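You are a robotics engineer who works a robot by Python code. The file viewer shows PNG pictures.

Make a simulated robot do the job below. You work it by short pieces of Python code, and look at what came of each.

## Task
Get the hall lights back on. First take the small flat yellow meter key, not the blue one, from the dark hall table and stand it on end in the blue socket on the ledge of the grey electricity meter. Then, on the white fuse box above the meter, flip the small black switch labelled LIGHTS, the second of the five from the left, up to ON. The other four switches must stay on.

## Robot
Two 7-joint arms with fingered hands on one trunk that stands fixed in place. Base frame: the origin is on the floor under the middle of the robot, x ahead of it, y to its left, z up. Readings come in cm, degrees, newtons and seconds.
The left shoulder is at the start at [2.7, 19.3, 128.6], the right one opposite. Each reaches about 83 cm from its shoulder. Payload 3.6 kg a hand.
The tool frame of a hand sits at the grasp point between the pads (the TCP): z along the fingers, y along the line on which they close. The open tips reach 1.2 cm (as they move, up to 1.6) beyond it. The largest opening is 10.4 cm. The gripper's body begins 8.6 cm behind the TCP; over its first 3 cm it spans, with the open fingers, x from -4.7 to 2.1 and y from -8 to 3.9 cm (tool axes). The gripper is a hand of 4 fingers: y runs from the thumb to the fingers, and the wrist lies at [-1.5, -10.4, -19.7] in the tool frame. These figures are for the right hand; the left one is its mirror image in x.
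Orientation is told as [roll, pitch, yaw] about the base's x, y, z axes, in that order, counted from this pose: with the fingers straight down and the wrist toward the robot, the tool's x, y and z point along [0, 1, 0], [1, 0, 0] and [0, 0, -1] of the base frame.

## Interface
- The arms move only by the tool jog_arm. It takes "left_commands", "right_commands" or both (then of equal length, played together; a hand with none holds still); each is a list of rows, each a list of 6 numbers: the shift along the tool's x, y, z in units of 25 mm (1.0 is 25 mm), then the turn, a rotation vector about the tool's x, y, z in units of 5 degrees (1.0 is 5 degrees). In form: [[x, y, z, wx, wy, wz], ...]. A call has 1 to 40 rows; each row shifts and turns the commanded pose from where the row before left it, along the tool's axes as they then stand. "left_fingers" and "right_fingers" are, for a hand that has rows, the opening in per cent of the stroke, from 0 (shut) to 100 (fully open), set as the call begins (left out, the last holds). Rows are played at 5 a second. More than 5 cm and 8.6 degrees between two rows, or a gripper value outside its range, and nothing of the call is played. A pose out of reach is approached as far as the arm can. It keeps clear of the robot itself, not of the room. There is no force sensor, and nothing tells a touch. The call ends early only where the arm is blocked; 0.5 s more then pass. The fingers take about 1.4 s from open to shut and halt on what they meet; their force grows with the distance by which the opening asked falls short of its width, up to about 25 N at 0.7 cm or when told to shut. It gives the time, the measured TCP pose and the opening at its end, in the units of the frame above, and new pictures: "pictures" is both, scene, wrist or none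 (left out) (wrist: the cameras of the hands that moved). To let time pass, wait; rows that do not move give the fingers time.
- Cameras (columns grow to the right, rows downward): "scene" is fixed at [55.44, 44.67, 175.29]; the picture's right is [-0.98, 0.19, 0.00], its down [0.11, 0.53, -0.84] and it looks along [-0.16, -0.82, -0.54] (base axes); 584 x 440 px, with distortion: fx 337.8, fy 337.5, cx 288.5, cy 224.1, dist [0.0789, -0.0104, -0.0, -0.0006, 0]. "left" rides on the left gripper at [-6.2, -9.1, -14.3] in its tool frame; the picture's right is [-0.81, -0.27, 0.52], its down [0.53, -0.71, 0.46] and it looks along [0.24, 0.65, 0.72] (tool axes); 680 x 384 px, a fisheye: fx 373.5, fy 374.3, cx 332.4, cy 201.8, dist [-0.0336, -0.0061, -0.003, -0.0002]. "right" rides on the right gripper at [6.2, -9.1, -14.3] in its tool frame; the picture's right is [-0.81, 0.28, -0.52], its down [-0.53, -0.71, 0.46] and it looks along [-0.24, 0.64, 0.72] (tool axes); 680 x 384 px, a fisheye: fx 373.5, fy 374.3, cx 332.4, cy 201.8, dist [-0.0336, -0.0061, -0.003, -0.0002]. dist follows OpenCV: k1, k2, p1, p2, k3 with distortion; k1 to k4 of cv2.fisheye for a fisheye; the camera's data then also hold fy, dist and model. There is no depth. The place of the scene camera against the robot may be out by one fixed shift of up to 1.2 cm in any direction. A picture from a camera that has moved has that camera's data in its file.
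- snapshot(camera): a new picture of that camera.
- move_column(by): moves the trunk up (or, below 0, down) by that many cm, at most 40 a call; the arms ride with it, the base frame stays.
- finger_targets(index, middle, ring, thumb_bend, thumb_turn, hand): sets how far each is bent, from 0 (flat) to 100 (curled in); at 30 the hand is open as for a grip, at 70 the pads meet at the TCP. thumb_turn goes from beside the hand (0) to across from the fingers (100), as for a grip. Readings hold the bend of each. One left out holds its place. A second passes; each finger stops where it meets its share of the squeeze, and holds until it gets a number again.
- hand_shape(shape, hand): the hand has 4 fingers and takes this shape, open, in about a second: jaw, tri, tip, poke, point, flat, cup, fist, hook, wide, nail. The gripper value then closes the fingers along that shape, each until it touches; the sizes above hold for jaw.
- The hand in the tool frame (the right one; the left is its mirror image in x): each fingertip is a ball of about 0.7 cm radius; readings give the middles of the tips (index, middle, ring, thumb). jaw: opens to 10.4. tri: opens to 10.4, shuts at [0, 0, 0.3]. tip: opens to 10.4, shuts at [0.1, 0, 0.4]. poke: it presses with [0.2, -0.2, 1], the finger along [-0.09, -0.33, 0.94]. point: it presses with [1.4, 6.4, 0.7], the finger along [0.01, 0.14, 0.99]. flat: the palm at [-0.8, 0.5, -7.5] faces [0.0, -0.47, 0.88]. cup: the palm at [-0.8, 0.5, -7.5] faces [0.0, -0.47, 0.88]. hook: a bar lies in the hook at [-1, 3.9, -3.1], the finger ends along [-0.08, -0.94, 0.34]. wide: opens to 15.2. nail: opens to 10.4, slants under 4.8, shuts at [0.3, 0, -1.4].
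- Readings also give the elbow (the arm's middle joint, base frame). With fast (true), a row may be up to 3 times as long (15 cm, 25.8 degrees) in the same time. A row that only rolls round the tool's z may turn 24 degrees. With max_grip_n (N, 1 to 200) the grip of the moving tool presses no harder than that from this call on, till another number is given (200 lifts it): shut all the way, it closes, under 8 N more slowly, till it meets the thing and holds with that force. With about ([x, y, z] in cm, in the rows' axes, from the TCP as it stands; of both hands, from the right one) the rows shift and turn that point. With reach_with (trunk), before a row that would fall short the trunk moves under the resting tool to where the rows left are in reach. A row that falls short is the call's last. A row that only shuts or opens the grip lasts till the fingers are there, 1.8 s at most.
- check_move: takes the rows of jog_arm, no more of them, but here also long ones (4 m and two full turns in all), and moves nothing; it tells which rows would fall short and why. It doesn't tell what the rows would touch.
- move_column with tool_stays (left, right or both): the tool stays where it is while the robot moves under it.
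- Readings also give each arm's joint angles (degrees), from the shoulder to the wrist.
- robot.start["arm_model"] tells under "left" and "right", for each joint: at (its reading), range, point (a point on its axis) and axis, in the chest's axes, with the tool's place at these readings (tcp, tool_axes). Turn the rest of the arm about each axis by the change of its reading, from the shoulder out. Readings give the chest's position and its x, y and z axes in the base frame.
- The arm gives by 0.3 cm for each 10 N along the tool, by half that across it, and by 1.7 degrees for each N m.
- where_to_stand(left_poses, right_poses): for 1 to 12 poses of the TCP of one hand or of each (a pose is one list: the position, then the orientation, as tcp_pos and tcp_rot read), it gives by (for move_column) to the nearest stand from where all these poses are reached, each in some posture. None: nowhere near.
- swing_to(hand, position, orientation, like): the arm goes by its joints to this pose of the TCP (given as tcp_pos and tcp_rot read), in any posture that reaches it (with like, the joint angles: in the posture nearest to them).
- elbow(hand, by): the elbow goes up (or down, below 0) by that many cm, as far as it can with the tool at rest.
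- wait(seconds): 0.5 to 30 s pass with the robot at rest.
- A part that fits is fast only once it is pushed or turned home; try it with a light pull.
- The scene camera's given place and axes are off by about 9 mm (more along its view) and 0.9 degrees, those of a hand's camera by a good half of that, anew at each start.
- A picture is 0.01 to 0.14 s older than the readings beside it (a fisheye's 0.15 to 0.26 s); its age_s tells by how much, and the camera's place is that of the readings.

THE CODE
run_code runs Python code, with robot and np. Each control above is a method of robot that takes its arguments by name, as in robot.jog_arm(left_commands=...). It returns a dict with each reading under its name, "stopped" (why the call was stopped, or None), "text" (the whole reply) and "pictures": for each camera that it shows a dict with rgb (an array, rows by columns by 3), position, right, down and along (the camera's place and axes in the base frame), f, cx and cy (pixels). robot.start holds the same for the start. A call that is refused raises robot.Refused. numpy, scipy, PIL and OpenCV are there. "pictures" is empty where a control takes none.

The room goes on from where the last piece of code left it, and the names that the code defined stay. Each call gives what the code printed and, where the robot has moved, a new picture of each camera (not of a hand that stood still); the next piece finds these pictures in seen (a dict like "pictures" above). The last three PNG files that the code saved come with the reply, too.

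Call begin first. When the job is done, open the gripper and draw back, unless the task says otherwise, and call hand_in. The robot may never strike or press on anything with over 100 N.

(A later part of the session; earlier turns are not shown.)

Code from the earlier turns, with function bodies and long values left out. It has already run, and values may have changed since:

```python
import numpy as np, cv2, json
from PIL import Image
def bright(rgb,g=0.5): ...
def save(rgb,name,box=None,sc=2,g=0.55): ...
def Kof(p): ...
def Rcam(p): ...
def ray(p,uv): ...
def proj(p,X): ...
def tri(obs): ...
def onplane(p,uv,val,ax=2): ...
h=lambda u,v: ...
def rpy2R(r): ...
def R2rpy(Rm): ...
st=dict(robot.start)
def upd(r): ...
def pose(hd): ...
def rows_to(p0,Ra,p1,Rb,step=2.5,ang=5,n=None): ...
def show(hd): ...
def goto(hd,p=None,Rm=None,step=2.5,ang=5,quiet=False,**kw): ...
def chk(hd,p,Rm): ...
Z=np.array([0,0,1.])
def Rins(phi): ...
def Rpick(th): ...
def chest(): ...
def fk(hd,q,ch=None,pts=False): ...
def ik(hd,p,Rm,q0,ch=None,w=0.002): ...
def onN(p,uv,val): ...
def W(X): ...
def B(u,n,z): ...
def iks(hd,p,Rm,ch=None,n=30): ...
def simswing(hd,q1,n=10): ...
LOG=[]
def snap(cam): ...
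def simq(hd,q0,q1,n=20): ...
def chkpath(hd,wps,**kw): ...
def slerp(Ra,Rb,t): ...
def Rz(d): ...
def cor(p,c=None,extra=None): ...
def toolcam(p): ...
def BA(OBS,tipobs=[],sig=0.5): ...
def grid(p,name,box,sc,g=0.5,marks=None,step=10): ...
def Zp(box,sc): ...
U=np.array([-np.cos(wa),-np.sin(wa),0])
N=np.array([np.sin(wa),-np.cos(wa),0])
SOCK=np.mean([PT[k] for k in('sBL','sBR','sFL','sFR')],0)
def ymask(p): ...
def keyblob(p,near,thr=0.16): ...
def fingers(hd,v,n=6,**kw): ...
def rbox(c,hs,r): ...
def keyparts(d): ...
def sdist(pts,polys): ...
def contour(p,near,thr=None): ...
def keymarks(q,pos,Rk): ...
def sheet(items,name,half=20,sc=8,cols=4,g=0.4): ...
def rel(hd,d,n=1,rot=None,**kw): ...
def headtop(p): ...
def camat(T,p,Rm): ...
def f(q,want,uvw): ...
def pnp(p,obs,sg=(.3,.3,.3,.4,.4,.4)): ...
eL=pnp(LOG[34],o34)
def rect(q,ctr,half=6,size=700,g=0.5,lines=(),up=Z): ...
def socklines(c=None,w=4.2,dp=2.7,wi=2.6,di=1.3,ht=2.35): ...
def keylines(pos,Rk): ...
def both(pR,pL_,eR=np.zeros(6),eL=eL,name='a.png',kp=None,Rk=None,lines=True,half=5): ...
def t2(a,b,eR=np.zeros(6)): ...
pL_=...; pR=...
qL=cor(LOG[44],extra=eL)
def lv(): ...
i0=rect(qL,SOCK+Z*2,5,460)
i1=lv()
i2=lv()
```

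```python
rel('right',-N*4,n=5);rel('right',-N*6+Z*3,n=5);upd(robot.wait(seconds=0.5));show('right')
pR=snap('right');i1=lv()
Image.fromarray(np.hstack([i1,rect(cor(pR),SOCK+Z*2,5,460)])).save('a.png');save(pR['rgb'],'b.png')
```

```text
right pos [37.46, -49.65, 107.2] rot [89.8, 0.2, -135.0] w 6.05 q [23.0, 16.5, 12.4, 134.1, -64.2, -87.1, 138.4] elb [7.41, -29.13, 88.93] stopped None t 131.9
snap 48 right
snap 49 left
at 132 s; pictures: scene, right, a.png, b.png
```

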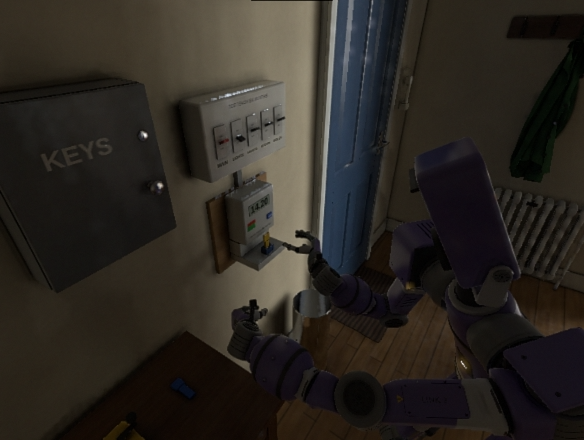

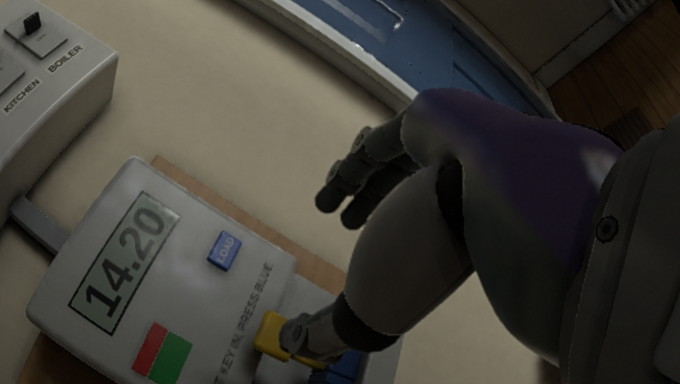

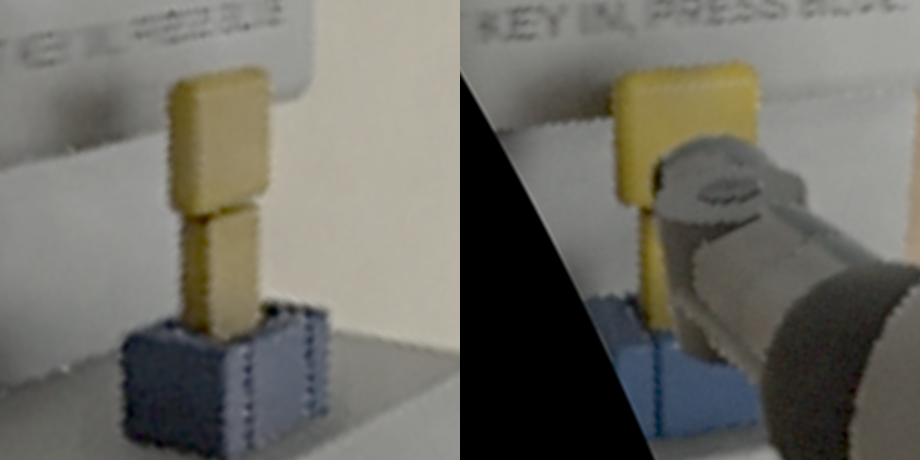

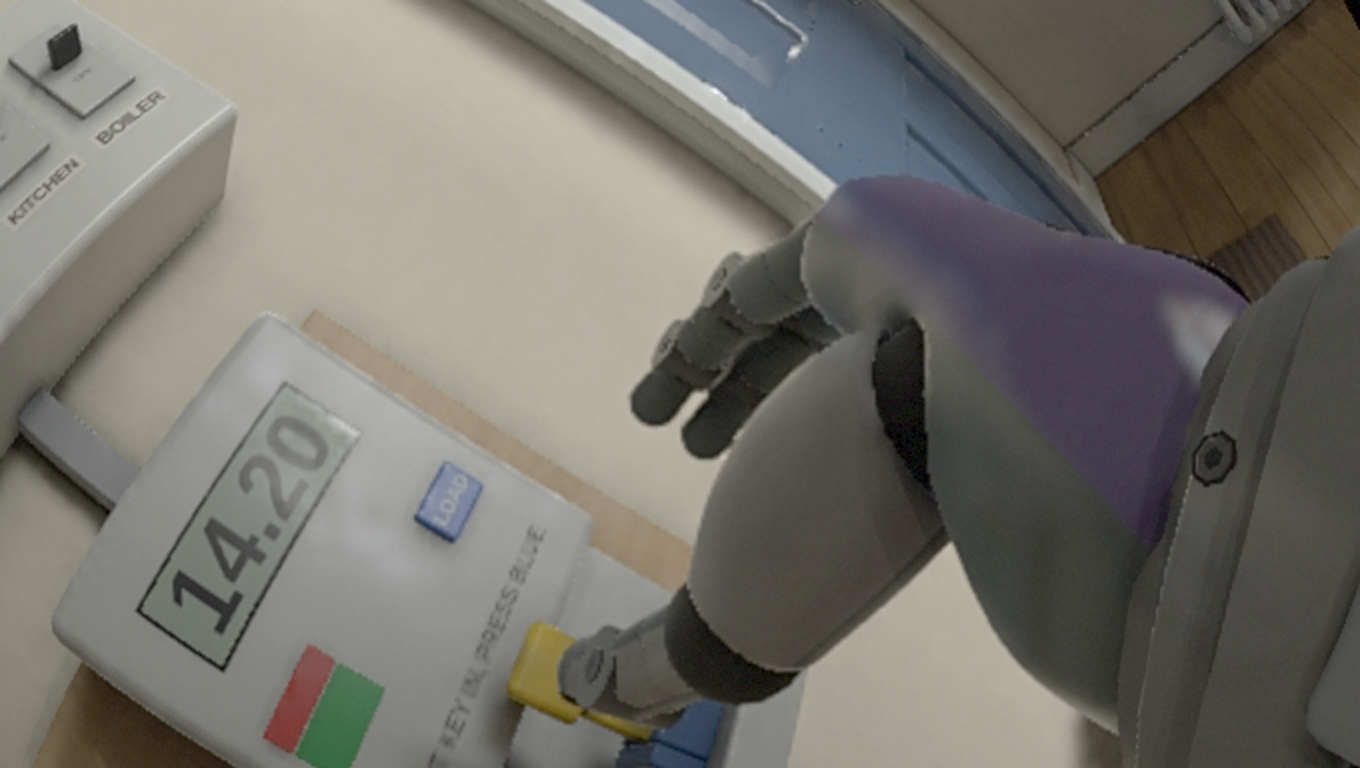

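```python
p0,Ra=pose('left');Rb=rpy2R([0,-20,0])
wps=[([58,-20,98],slerp(Ra,Rb,.45)),([56,0,102],slerp(Ra,Rb,.9)),([42,26,104],Rb)]
if chkpath('left',wps):
    for w_ in wps: goto('left',*w_,step=2.5,ang=4)
    r=upd(robot.move_column(by=9,tool_stays='right'));print(r['stopped'],st['chest position'],st['trunk travel left (down, up)']);show('right');show('left')
for pit in (-60,-75,-90):
    Rm=rpy2R([0,pit,-45])
    for tip in (B(2,73,139),B(2,62,135)):
        q,e=ik('right',tip-Rm@[1.4,6.4,0.7],Rm,np.array([60,15,10,125,-40,-40,40.]));print(pit,q.round(0),round(e,2))
```

```text
17 left hand would fall short: row 15, 16, 17 (row 15: joint 4 at its end (1 is at the shoulder); short by 1.6 cm and 1.0 degrees; the last pose is in reach with the trunk moved by 10.0 cm; with reach_with the robot looks for a place from which the rows are in reach)
left fingertips at the last pose, as now bent (base frame): [[43.8, 25.4, 104.3], [43.8, 27.1, 104.3], [43.8, 28.7, 104.8], [40.8, 26.0, 103.4]]
-60 [ 78.  39.  17. 125.  -4. -89.   8.] 0.0
-60 [  85.   17.   21.  144.  -20. -104.  -16.] 2.3
-75 [ 60.  41.  22. 127.  -9. -65.  20.] 0.0
-75 [ 55.  32.  23. 144. -14. -74.  14.] 3.47
-90 [ 50.  38.  25. 121. -25. -39.  34.] 0.0
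-90 [ 35.  28.  29. 144. -29. -46.  31.] 0.57
at 132 s; pictures: scene
```

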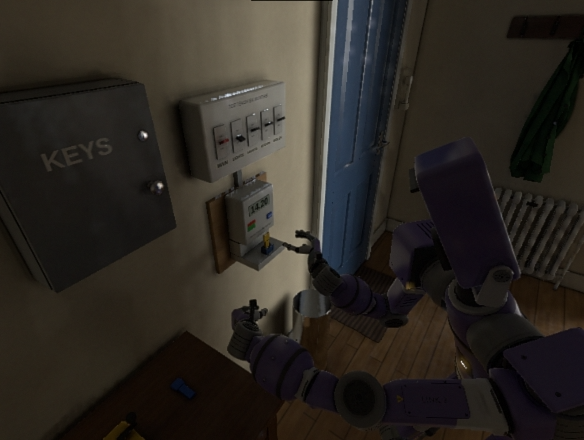

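```python
Rb=rpy2R([0,-12,0])
wps=[([58,-20,98],slerp(Ra,Rb,.45)),([56,0,99],slerp(Ra,Rb,.9)),([48,22,97],Rb)]
if chkpath('left',wps):
    for w_ in wps: goto('left',*w_,step=2.5,ang=4)
    r=upd(robot.move_column(by=9,tool_stays='right'));print(r['stopped'],st['chest position'],st['trunk travel left (down, up)']);show('right');show('left')
    for pit in (-60,-75,-90):
        Rm=rpy2R([0,pit,-45])
        for tip in (B(2,73,139),B(2,62,135)):
            q,e=ik('right',tip-Rm@[1.4,6.4,0.7],Rm,np.array([60,15,10,125,-40,-40,40.]));print(pit,q.round(0),round(e,2))
```

```text
16 every row is in reach
left fingertips at the last pose, as now bent (base frame): [[49.7, 21.4, 97.1], [49.7, 23.1, 97.1], [49.7, 24.7, 97.5], [46.7, 22.0, 96.6]]
left pos [58.1, -19.92, 97.99] rot [-31.4, 9.8, -16.6] w 1.5 q [117.5, 1.2, -97.1, 63.0, 90.5, -44.9, 59.4] elb [37.93, 16.93, 118.63] stopped None t 134.2
left pos [55.92, -0.19, 99.34] rot [-5.2, -7.5, -2.3] w 1.5 q [135.6, 24.0, -115.1, 108.8, 52.7, -61.6, 99.7] elb [35.05, 29.65, 126.79] stopped None t 136.4
left pos [47.93, 22.06, 96.88] rot [0.2, -12.1, 0.0] w 1.5 q [137.2, 69.5, -123.9, 136.7, 32.8, -62.3, 86.0] elb [19.57, 47.67, 121.82] stopped None t 139.0
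None [0.75, 0.09, 129.1] [-50.8, 2.8]
right pos [37.35, -49.53, 107.36] rot [89.8, 0.3, -135.0] w 6.05 q [8.7, 13.3, 7.7, 114.5, -71.6, -81.4, 159.0] elb [3.04, -26.96, 98.22] stopped None t 141.1
left pos [48.02, 22.03, 105.73] rot [0.3, -11.7, 0.0] w 1.5 q [73.6, 65.9, -67.4, 127.5, 33.9, -69.5, 66.0] elb [16.41, 46.4, 122.0] stopped None t 141.1
-60 [ 45.  31.  21. 126. -12. -73.  15.] 0.0
-60 [ 39.  16.  21. 144. -21. -79.   7.] 2.52
-75 [ 34.  29.  23. 122. -23. -47.  28.] 0.0
-75 [ 18.  18.  23. 144. -30. -52.  27.] 0.28
-90 [ 34.  19.  29. 112. -45. -18.  41.] 0.0
-90 [ 18.   5.  29. 134. -49. -19.  40.] 0.0
at 141 s; pictures: scene, left
```

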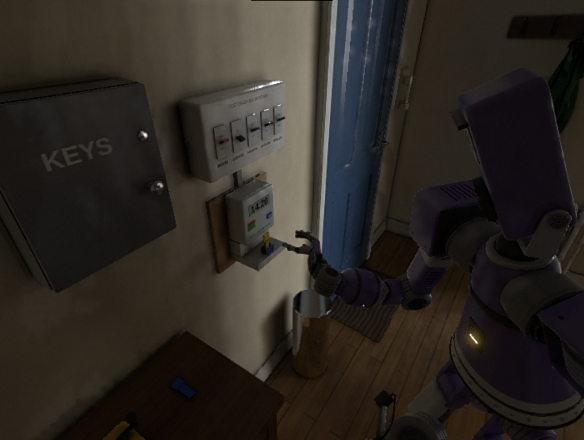

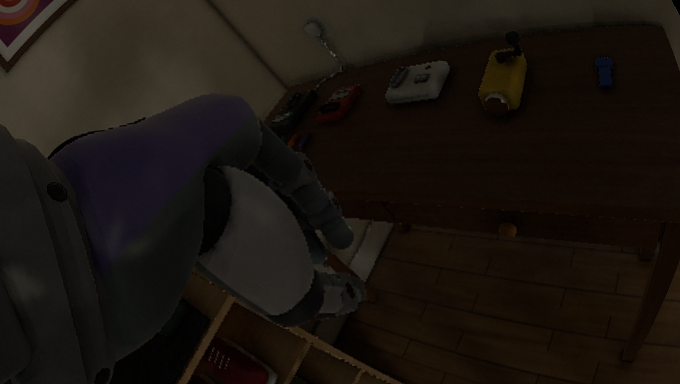

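```python
upd(robot.hand_shape(shape='point',hand='right'));print(st['right_fingertips'],st['right_bend'])
Rs=rpy2R([0,-85,-45]);p0,Ra=pose('right')
wps=[(B(7,61,117),slerp(Ra,Rs,.5)),(B(6,61,126),Rs)]
if chkpath('right',wps):
    for w_ in wps: goto('right',*w_,step=2,ang=4)
    upd(robot.wait(seconds=0.6));p=snap('right');save(p['rgb'],'a.png');print(st['right_fingertips'])
```

```text
[[1.44, 6.47, -0.15], [-0.97, -0.81, -5.53], [-2.45, -1.07, -5.97], [1.8, 3.33, -2.67]] [26.0, 98.0, 98.0, 100.0, 60.0]
12 every row is in reach
right fingertips at the last pose, as now bent (base frame): [[40.1, -46.7, 132.6], [34.2, -44.2, 125.6], [32.8, -44.9, 125.5], [38.4, -44.5, 129.5]]
right pos [38.18, -48.18, 116.87] rot [86.7, -44.9, -131.4] w 9.59 q [3.1, 28.2, 4.8, 123.6, -78.9, -76.3, 122.6] elb [0.84, -34.3, 101.18] stopped None t 145.6
right pos [38.78, -47.61, 126.05] rot [1.0, -84.9, -46.2] w 9.59 q [-11.0, 50.2, 19.4, 136.7, -60.2, -64.7, 83.5] elb [-2.7, -43.85, 110.05] stopped None t 148.4
snap 50 right
[[1.41, 6.2, -0.03], [-1.06, -0.74, -5.59], [-2.52, -1.02, -6.31], [1.66, 3.06, -2.75]]
at 149 s; pictures: scene, right, a.png
```

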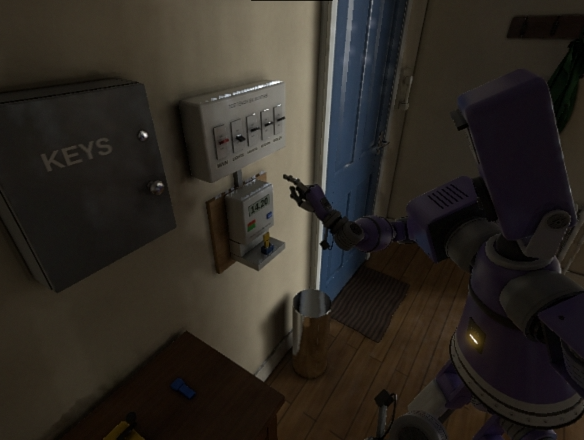

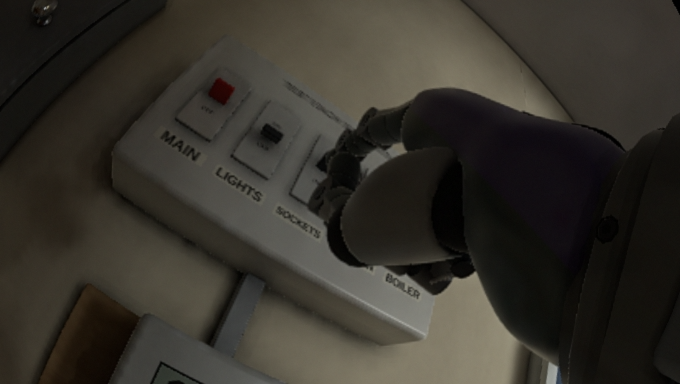

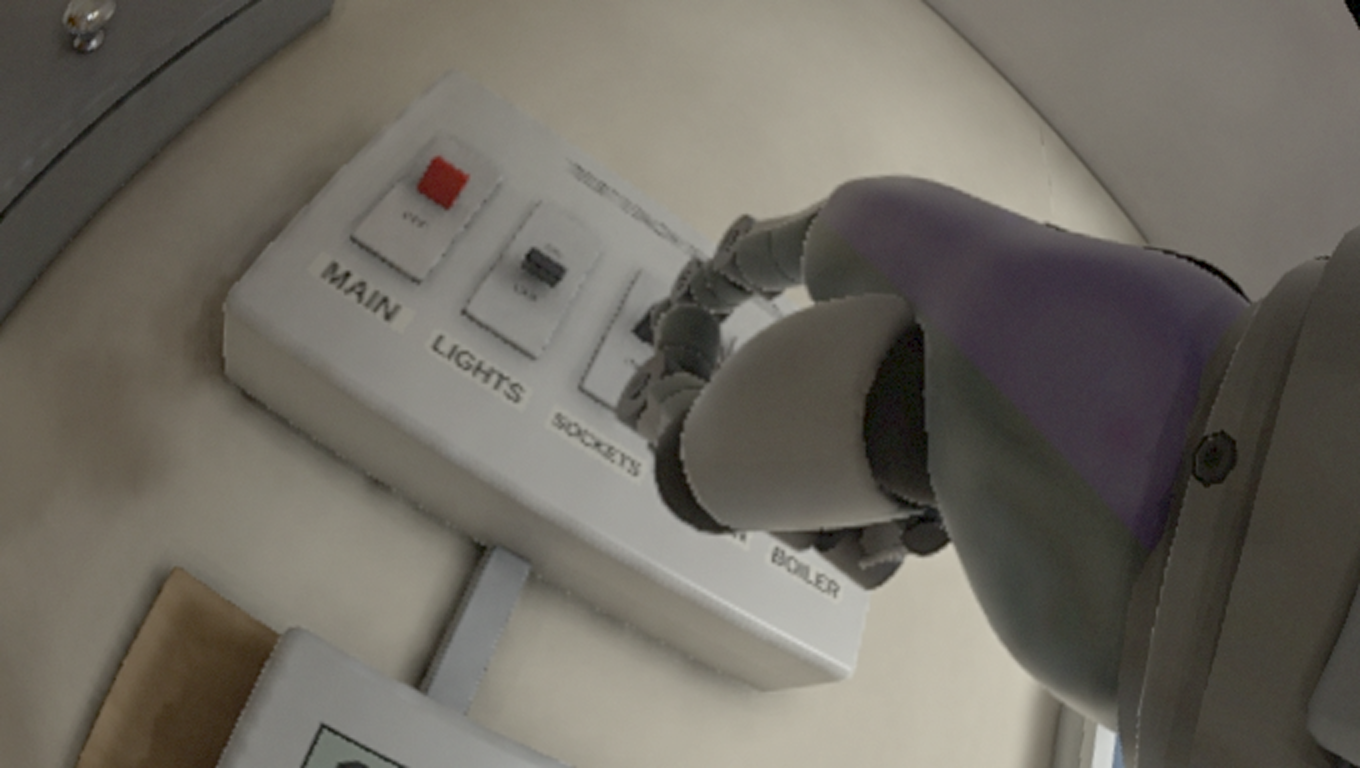

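```python
views=[(B(14,62,134),rpy2R([0,-78,-38])),(B(5,63,137),rpy2R([0,-72,-50])),(B(-3,62,135),rpy2R([0,-80,-65]))]
ims=[]
for v in views:
    if chkpath('right',[v]):
        goto('right',*v,step=2,ang=4); upd(robot.wait(seconds=0.6)); ims.append(snap('right'))
for p,nm in zip(ims,'abc'): save(p['rgb'],nm+'.png')
```

```text
3 every row is in reach
right fingertips at the last pose, as now bent (base frame): [[35.9, -53.2, 140.2], [28.9, -50.8, 134.6], [27.5, -51.5, 134.4], [33.5, -50.9, 137.7]]
right pos [33.97, -53.34, 134.07] rot [-1.3, -78.0, -36.5] w 9.59 q [-32.9, 49.4, 66.4, 140.6, -18.2, -45.7, 74.8] elb [-9.62, -44.87, 115.02] stopped None t 150.7
snap 51 right
3 every row is in reach
right fingertips at the last pose, as now bent (base frame): [[43.3, -48.8, 143.0], [36.7, -44.5, 138.2], [35.1, -45.0, 138.1], [41.3, -45.9, 140.9]]
right pos [41.0, -48.26, 137.19] rot [0.2, -71.8, -50.3] w 9.59 q [-25.7, 85.8, 52.3, 138.3, -12.2, -92.1, 77.7] elb [4.06, -50.4, 127.48] stopped None t 152.7
snap 52 right
3 every row is in reach
right fingertips at the last pose, as now bent (base frame): [[47.7, -42.1, 141.0], [42.7, -36.9, 135.2], [41.1, -37.0, 135.0], [46.7, -39.0, 138.4]]
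right pos [46.21, -41.66, 134.81] rot [-0.1, -80.0, -64.8] w 9.59 q [44.9, 29.7, -11.2, 124.2, -65.0, -78.7, 38.5] elb [19.32, -34.24, 106.68] stopped None t 156.7
snap 53 right
at 157 s; pictures: scene, right, a.png, b.png, c.png
```

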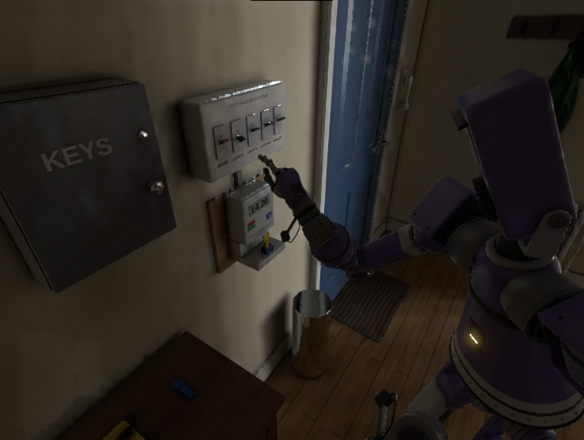

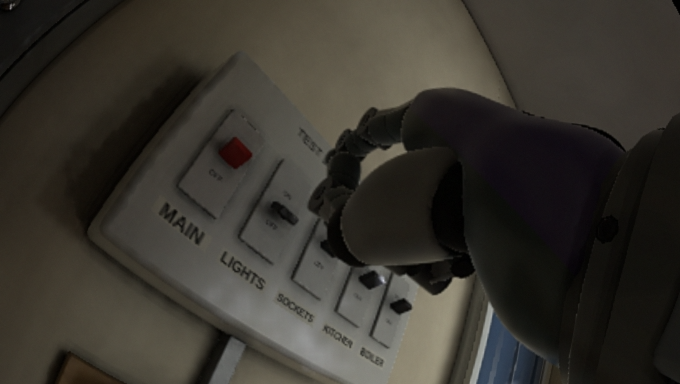

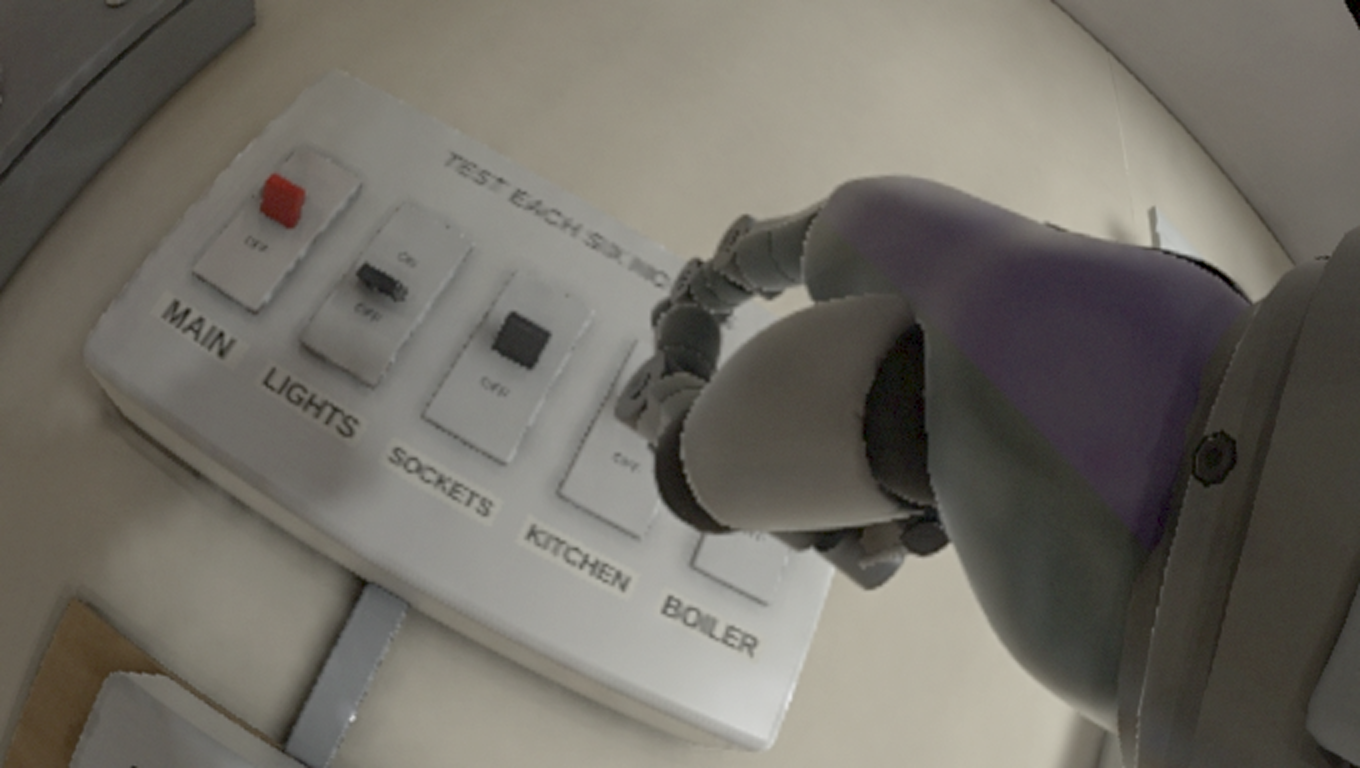

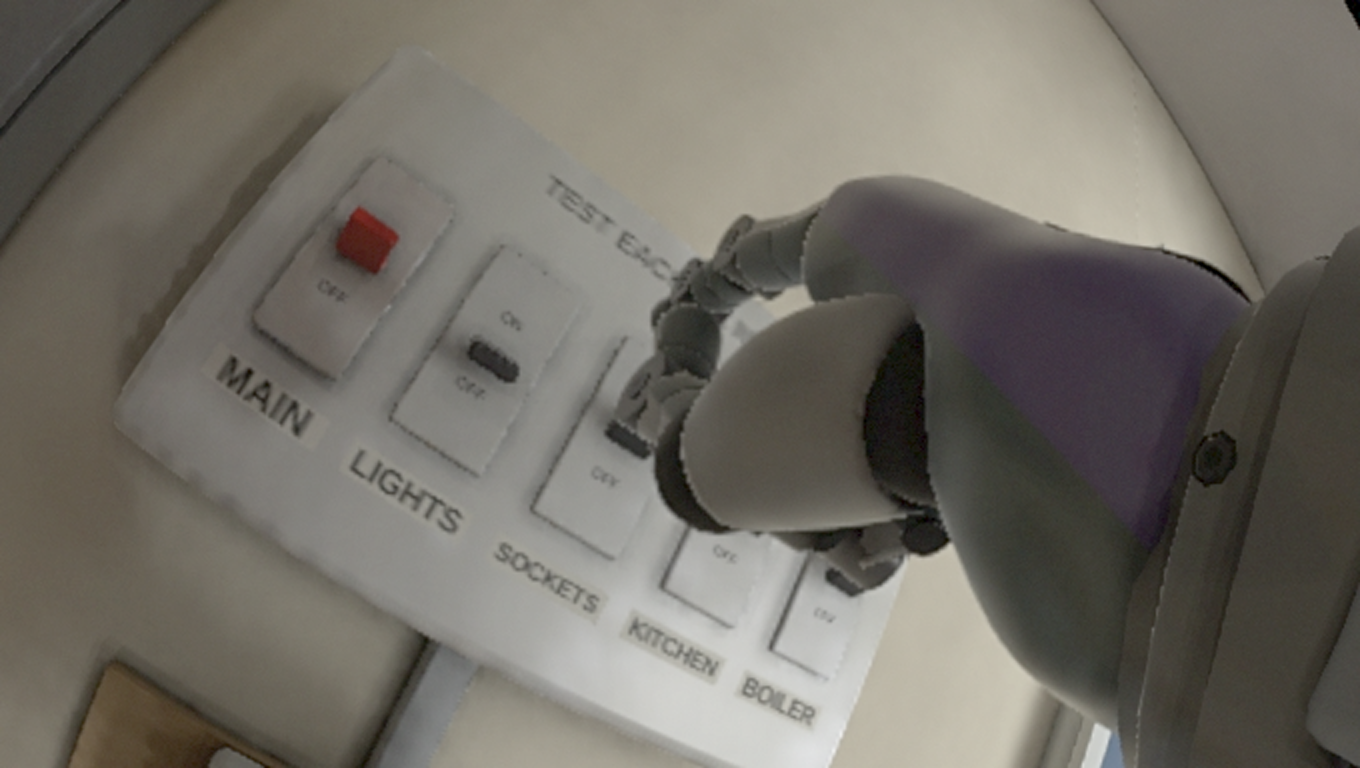

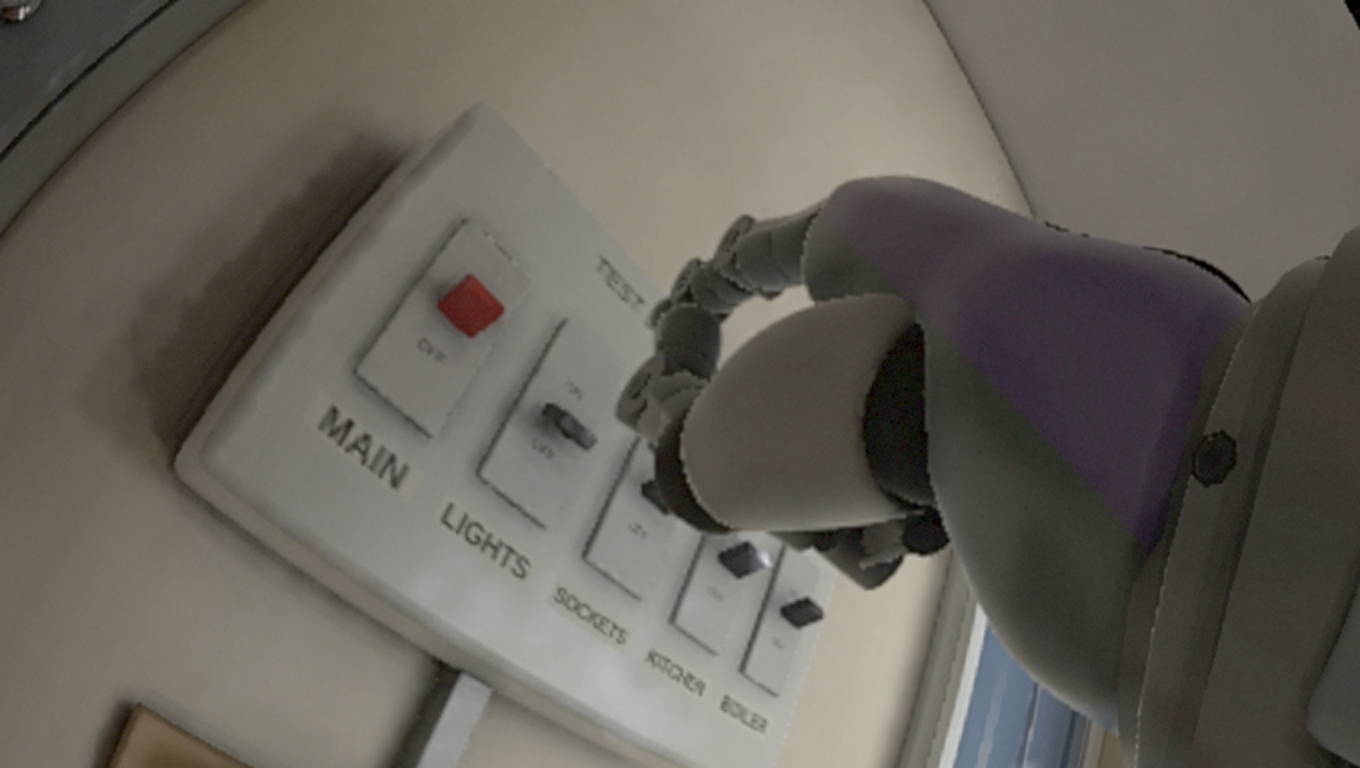

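```python
def T(o): X,e=tri([(cor(LOG[i]),h(*uv)) for i,uv in o.items()]);return W(X),e
print('plate BL',T({50:(462,313),51:(302,342),52:(389,417),53:(477,475)}))
print('plate BR',T({50:(535,360),51:(374,387),52:(478,477),53:(546,529)}))
print('plate TL',T({50:(541,198),51:(403,202),52:(501,243),53:(565,318)}))
print('OFF',T({50:(525,292),51:(367,312),52:(470,388),53:(542,450)}))
print('ON',T({50:(553,250),51:(406,259),52:(511,321),53:(574,390)}))
print('lever',T({50:(545,266),51:(381,282),52:(492,360),53:(569,426)}))
print('main lever',T({50:(443,182),51:(283,200),52:(366,240),53:(471,305)}))
print('sockets BL',T({50:(580,386),51:(424,416),52:(531,510),53:(584,555)}))
lv0=B(*T({50:(545,266),51:(381,282),52:(492,360),53:(569,426)})[0])
Image.fromarray(np.hstack([rect(cor(LOG[i]),lv0,3,460) for i in (51,52,53)])).save('a.png')
Image.fromarray(np.hstack([rect(cor(LOG[30]),lv0+U*5.5,3,460),rect(cor(LOG[51]),lv0+U*5.5,3,460),rect(cor(LOG[53]),lv0-U*5.5,3,460)])).save('b.png')
```

```text
plate BL (array([ -0.88,  76.45, 138.49]), [0.03, 0.06, 0.06, 0.1])
plate BR (array([  3.31,  76.21, 138.39]), [0.04, 0.05, 0.06, 0.11])
plate TL (array([ -1.03,  76.03, 147.27]), [0.12, 0.03, 0.07, 0.06])
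OFF (array([  1.12,  75.84, 141.15]), [0.04, 0.06, 0.08, 0.08])
ON (array([  1.11,  75.82, 144.5 ]), [0.06, 0.07, 0.06, 0.1])
lever (array([  1.15,  74.71, 142.28]), [0.11, 0.1, 0.09, 0.14])
main lever (array([ -5.63,  74.85, 143.39]), [0.05, 0.06, 0.08, 0.13])
sockets BL (array([  5.87,  76.24, 138.48]), [0.05, 0.07, 0.12, 0.17])
at 157 s; pictures: a.png, b.png
```

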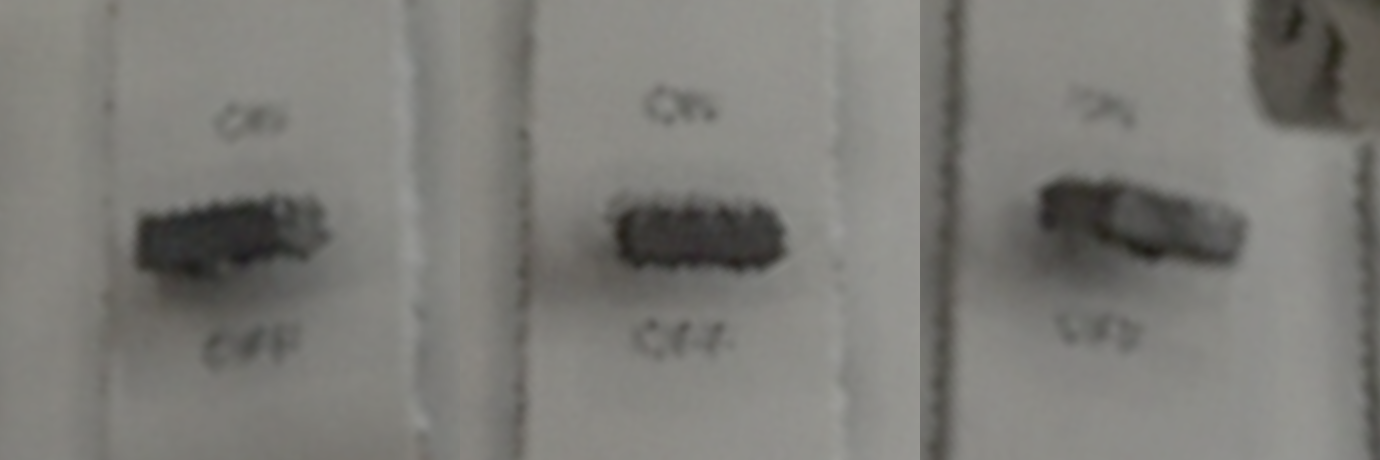

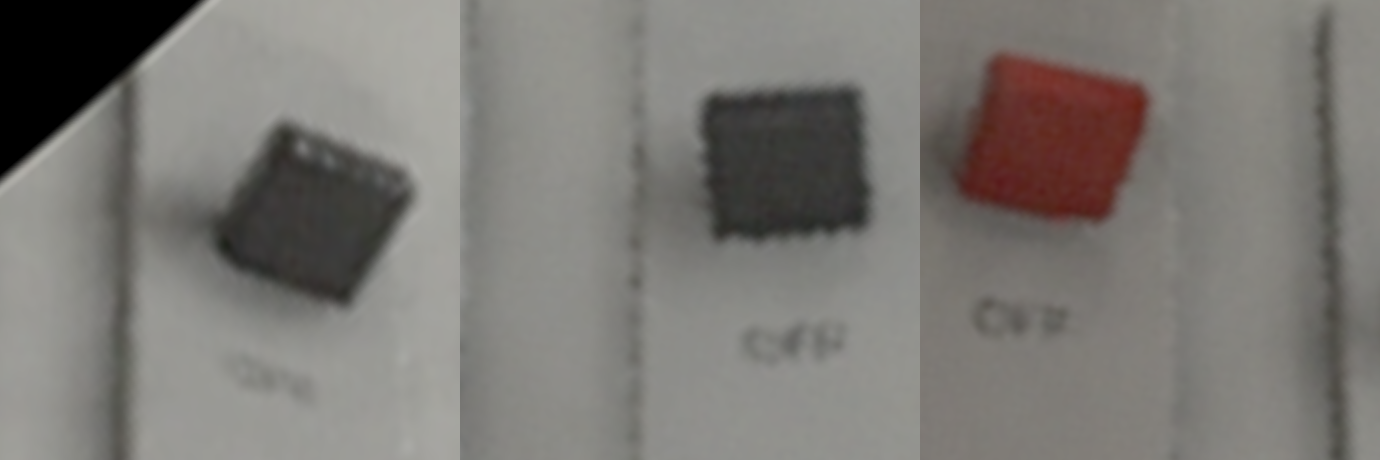

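```python
Rs=rpy2R([0,-88,-48])
def tipw(): 
    p0,Ra=pose('right');return p0+Ra@np.array(st['right_fingertips'][0])
def tipto(X,step=1.5):
    return goto('right',X-Rs@np.array(st['right_fingertips'][0]),Rs,step=step,ang=3)
t0=np.array(st['right_fingertips'][0])
if chkpath('right',[(B(1.12,67,139.5)-Rs@t0,Rs),(B(1.12,74.2,139.6)-Rs@t0,Rs),(B(1.12,74.2,143)-Rs@t0,Rs)]):
    tipto(B(1.12,67,139.5));tipto(B(1.12,71.2,139.6),1)
    upd(robot.wait(seconds=0.6));p=snap('right');print(W(tipw()),st['right_fingertips'])
    PIV=B(1.12,75.83,142.83)
    def lever(ang,du=0):
        f=np.radians(ang);d=-N*np.cos(f)+Z*np.sin(f);e=np.cross(d,U)
        return rbox([1.2,0,0],[1.2,1.0,.33],.1)@np.array([d,U,e])+PIV+U*du
    def swv(p,name='a.png'):
        q=cor(p);Image.fromarray(np.hstack([rect(q,PIV-Z,5,650,lines=[(lever(-27),(255,0,0)),(lever(27,6.75),(255,0,0)),(lever(27,-6.75),(255,0,0)),(tipw(),(0,255,0))]),rect(q,PIV-Z,5,650)])).save(name)
    swv(p)
```

```text
6 every row is in reach
right fingertips at the last pose, as now bent (base frame): [[51.7, -53.2, 143.0], [46.0, -50.4, 136.3], [44.4, -51.0, 136.0], [50.1, -50.9, 140.0]]
right pos [45.54, -48.84, 133.35] rot [3.0, -88.1, -51.2] w 9.59 q [20.1, 45.2, 10.8, 125.5, -53.4, -55.7, 65.6] elb [8.04, -41.75, 107.3] stopped None t 159.1
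right pos [48.39, -52.1, 133.42] rot [3.8, -88.0, -51.6] w 9.59 q [24.3, 46.8, 9.9, 116.2, -54.4, -50.8, 70.9] elb [9.48, -42.37, 108.6] stopped None t 160.5
snap 54 right
[  1.23  71.25 139.64] [[1.41, 6.2, -0.03], [-1.06, -0.74, -5.59], [-2.52, -1.02, -6.31], [1.66, 3.06, -2.75]]
at 161 s; pictures: scene, right, a.png
```

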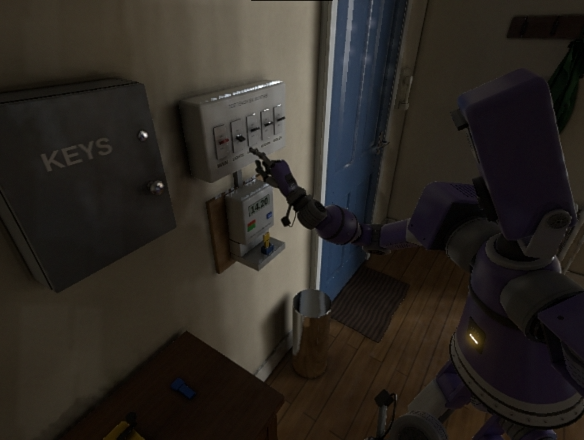

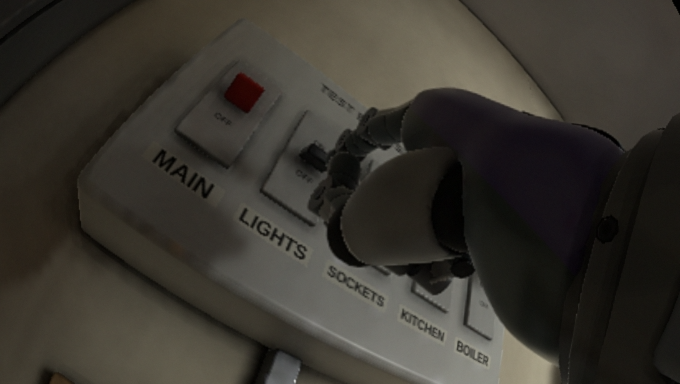

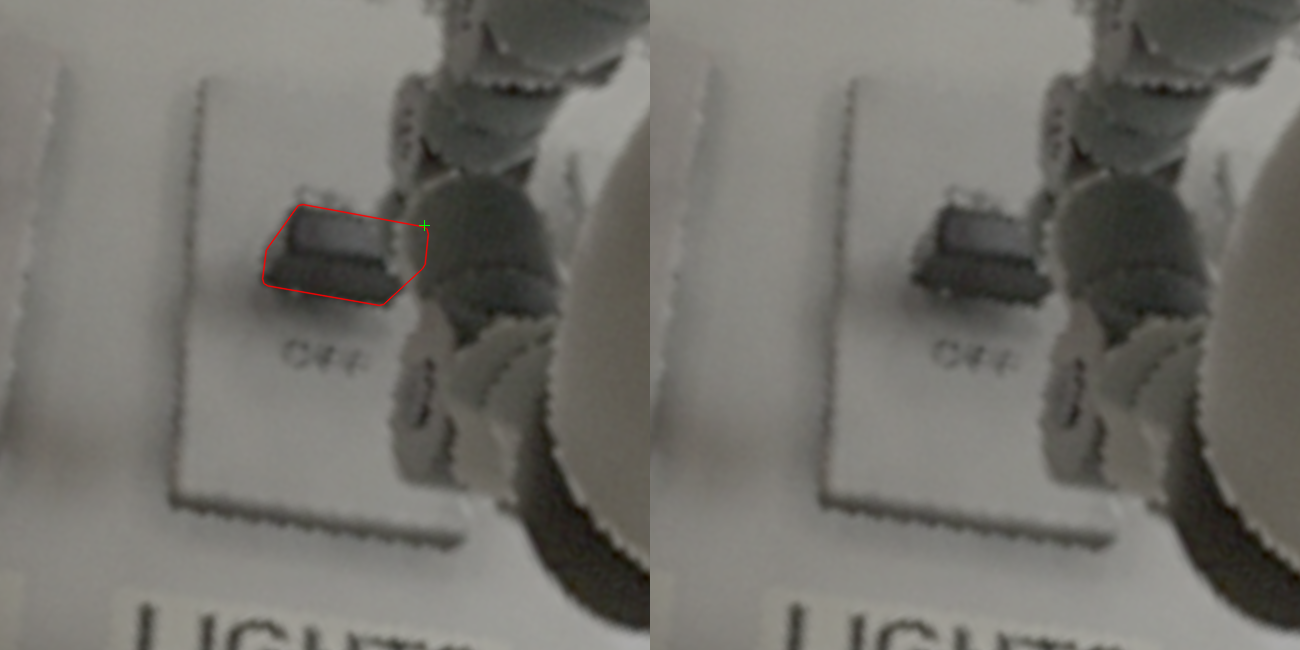

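```python
rel('right',B(1.12,74.2,139.6)-tipw(),n=5);upd(robot.wait(seconds=0.5));print(W(tipw()),st['right_fingertips'][0])
ims=[rect(cor(snap('right')),PIV-Z,4,460)]
for dz in (1.5,0.8):
    rel('right',Z*dz,n=4);upd(robot.wait(seconds=0.5));print(W(tipw()),st['right_fingertips'][0],st['right_bend'])
    ims.append(rect(cor(snap('right')),PIV-Z,4,460))
Image.fromarray(np.hstack(ims)).save('a.png')
save(snap('scene')['rgb'],'b.png',(200,100,310,190),8)
```

```text
[  1.25  74.02 139.59] [1.41, 6.2, -0.03]
snap 55 right
[  1.24  74.19 140.98] [1.41, 6.2, -0.03] [29.0, 100.0, 100.0, 99.0, 88.0]
snap 56 right
[  1.26  74.12 141.85] [1.37, 6.21, 0.06] [29.0, 100.0, 100.0, 99.0, 88.0]
snap 57 right
snap 58 scene
at 167 s; pictures: scene, right, a.png, b.png
```

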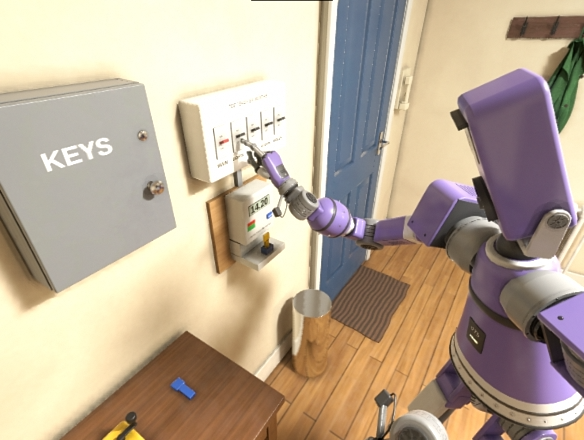

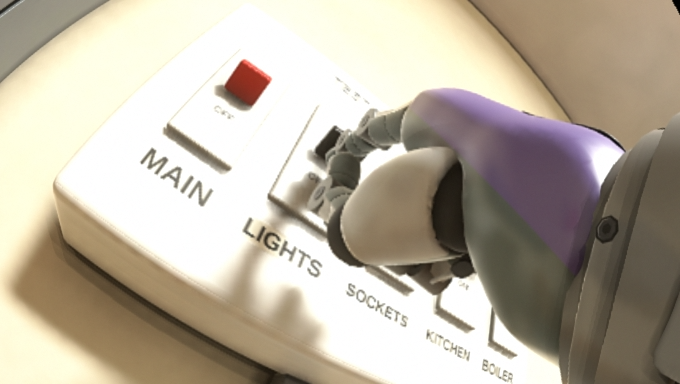

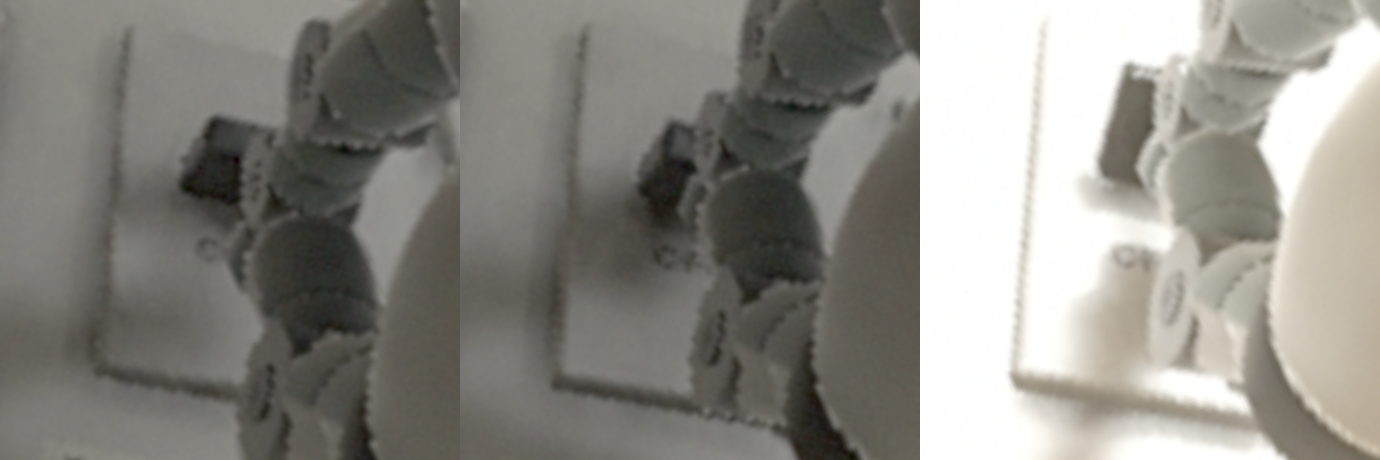

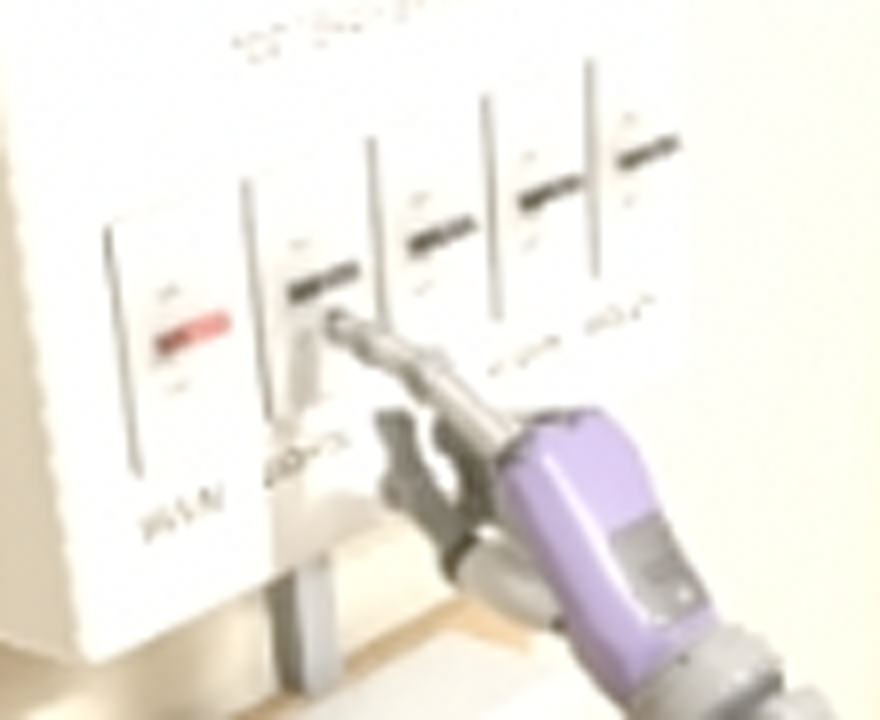

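```python
rel('right',-N*5-Z*0.5,n=5)
wps=[(B(-1,60,126),rpy2R([0,-85,-58])),(B(-6,53,116),rpy2R([0,-70,-58]))]
if chkpath('right',wps):
    goto('right',*wps[0],step=2,ang=4);upd(robot.wait(seconds=0.6));p1=snap('right')
    goto('right',*wps[1],step=2,ang=4)
    upd(robot.hand_shape(shape='jaw',hand='right'));fingers('left',100,n=5)
    upd(robot.wait(seconds=3));p2=snap('right');ps=snap('scene')
    save(p1['rgb'],'a.png',g=1.6);save(p2['rgb'],'b.png',g=1.3);save(ps['rgb'],'c.png',(170,70,310,280),5,g=1.4)
```

```text
6 every row is in reach
right fingertips at the last pose, as now bent (base frame): [[43.9, -34.3, 121.8], [37.8, -29.0, 117.3], [36.2, -29.2, 117.2], [42.3, -31.0, 119.8]]
right pos [43.01, -41.67, 126.1] rot [-1.2, -85.0, -56.9] w 9.6 q [19.7, 32.2, -5.8, 129.6, -74.8, -70.6, 59.8] elb [8.63, -35.4, 102.73] stopped None t 169.9
snap 59 right
right pos [41.62, -33.29, 116.11] rot [0.1, -70.2, -58.5] w 9.6 q [16.5, 17.8, -19.7, 130.0, -83.0, -81.1, 56.4] elb [6.97, -28.01, 98.6] stopped None t 172.3
100 w 9.59 [[-0.58, 5.46, 0.45], [1.25, 5.85, 0.34], [2.82, 5.95, 0.05], [-0.05, -6.0, 0.19]] [32.0, 30.0, 30.0, 35.0, 97.0] None
snap 60 right
snap 61 scene
at 183 s; pictures: scene, right, left, a.png, b.png, c.png
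```

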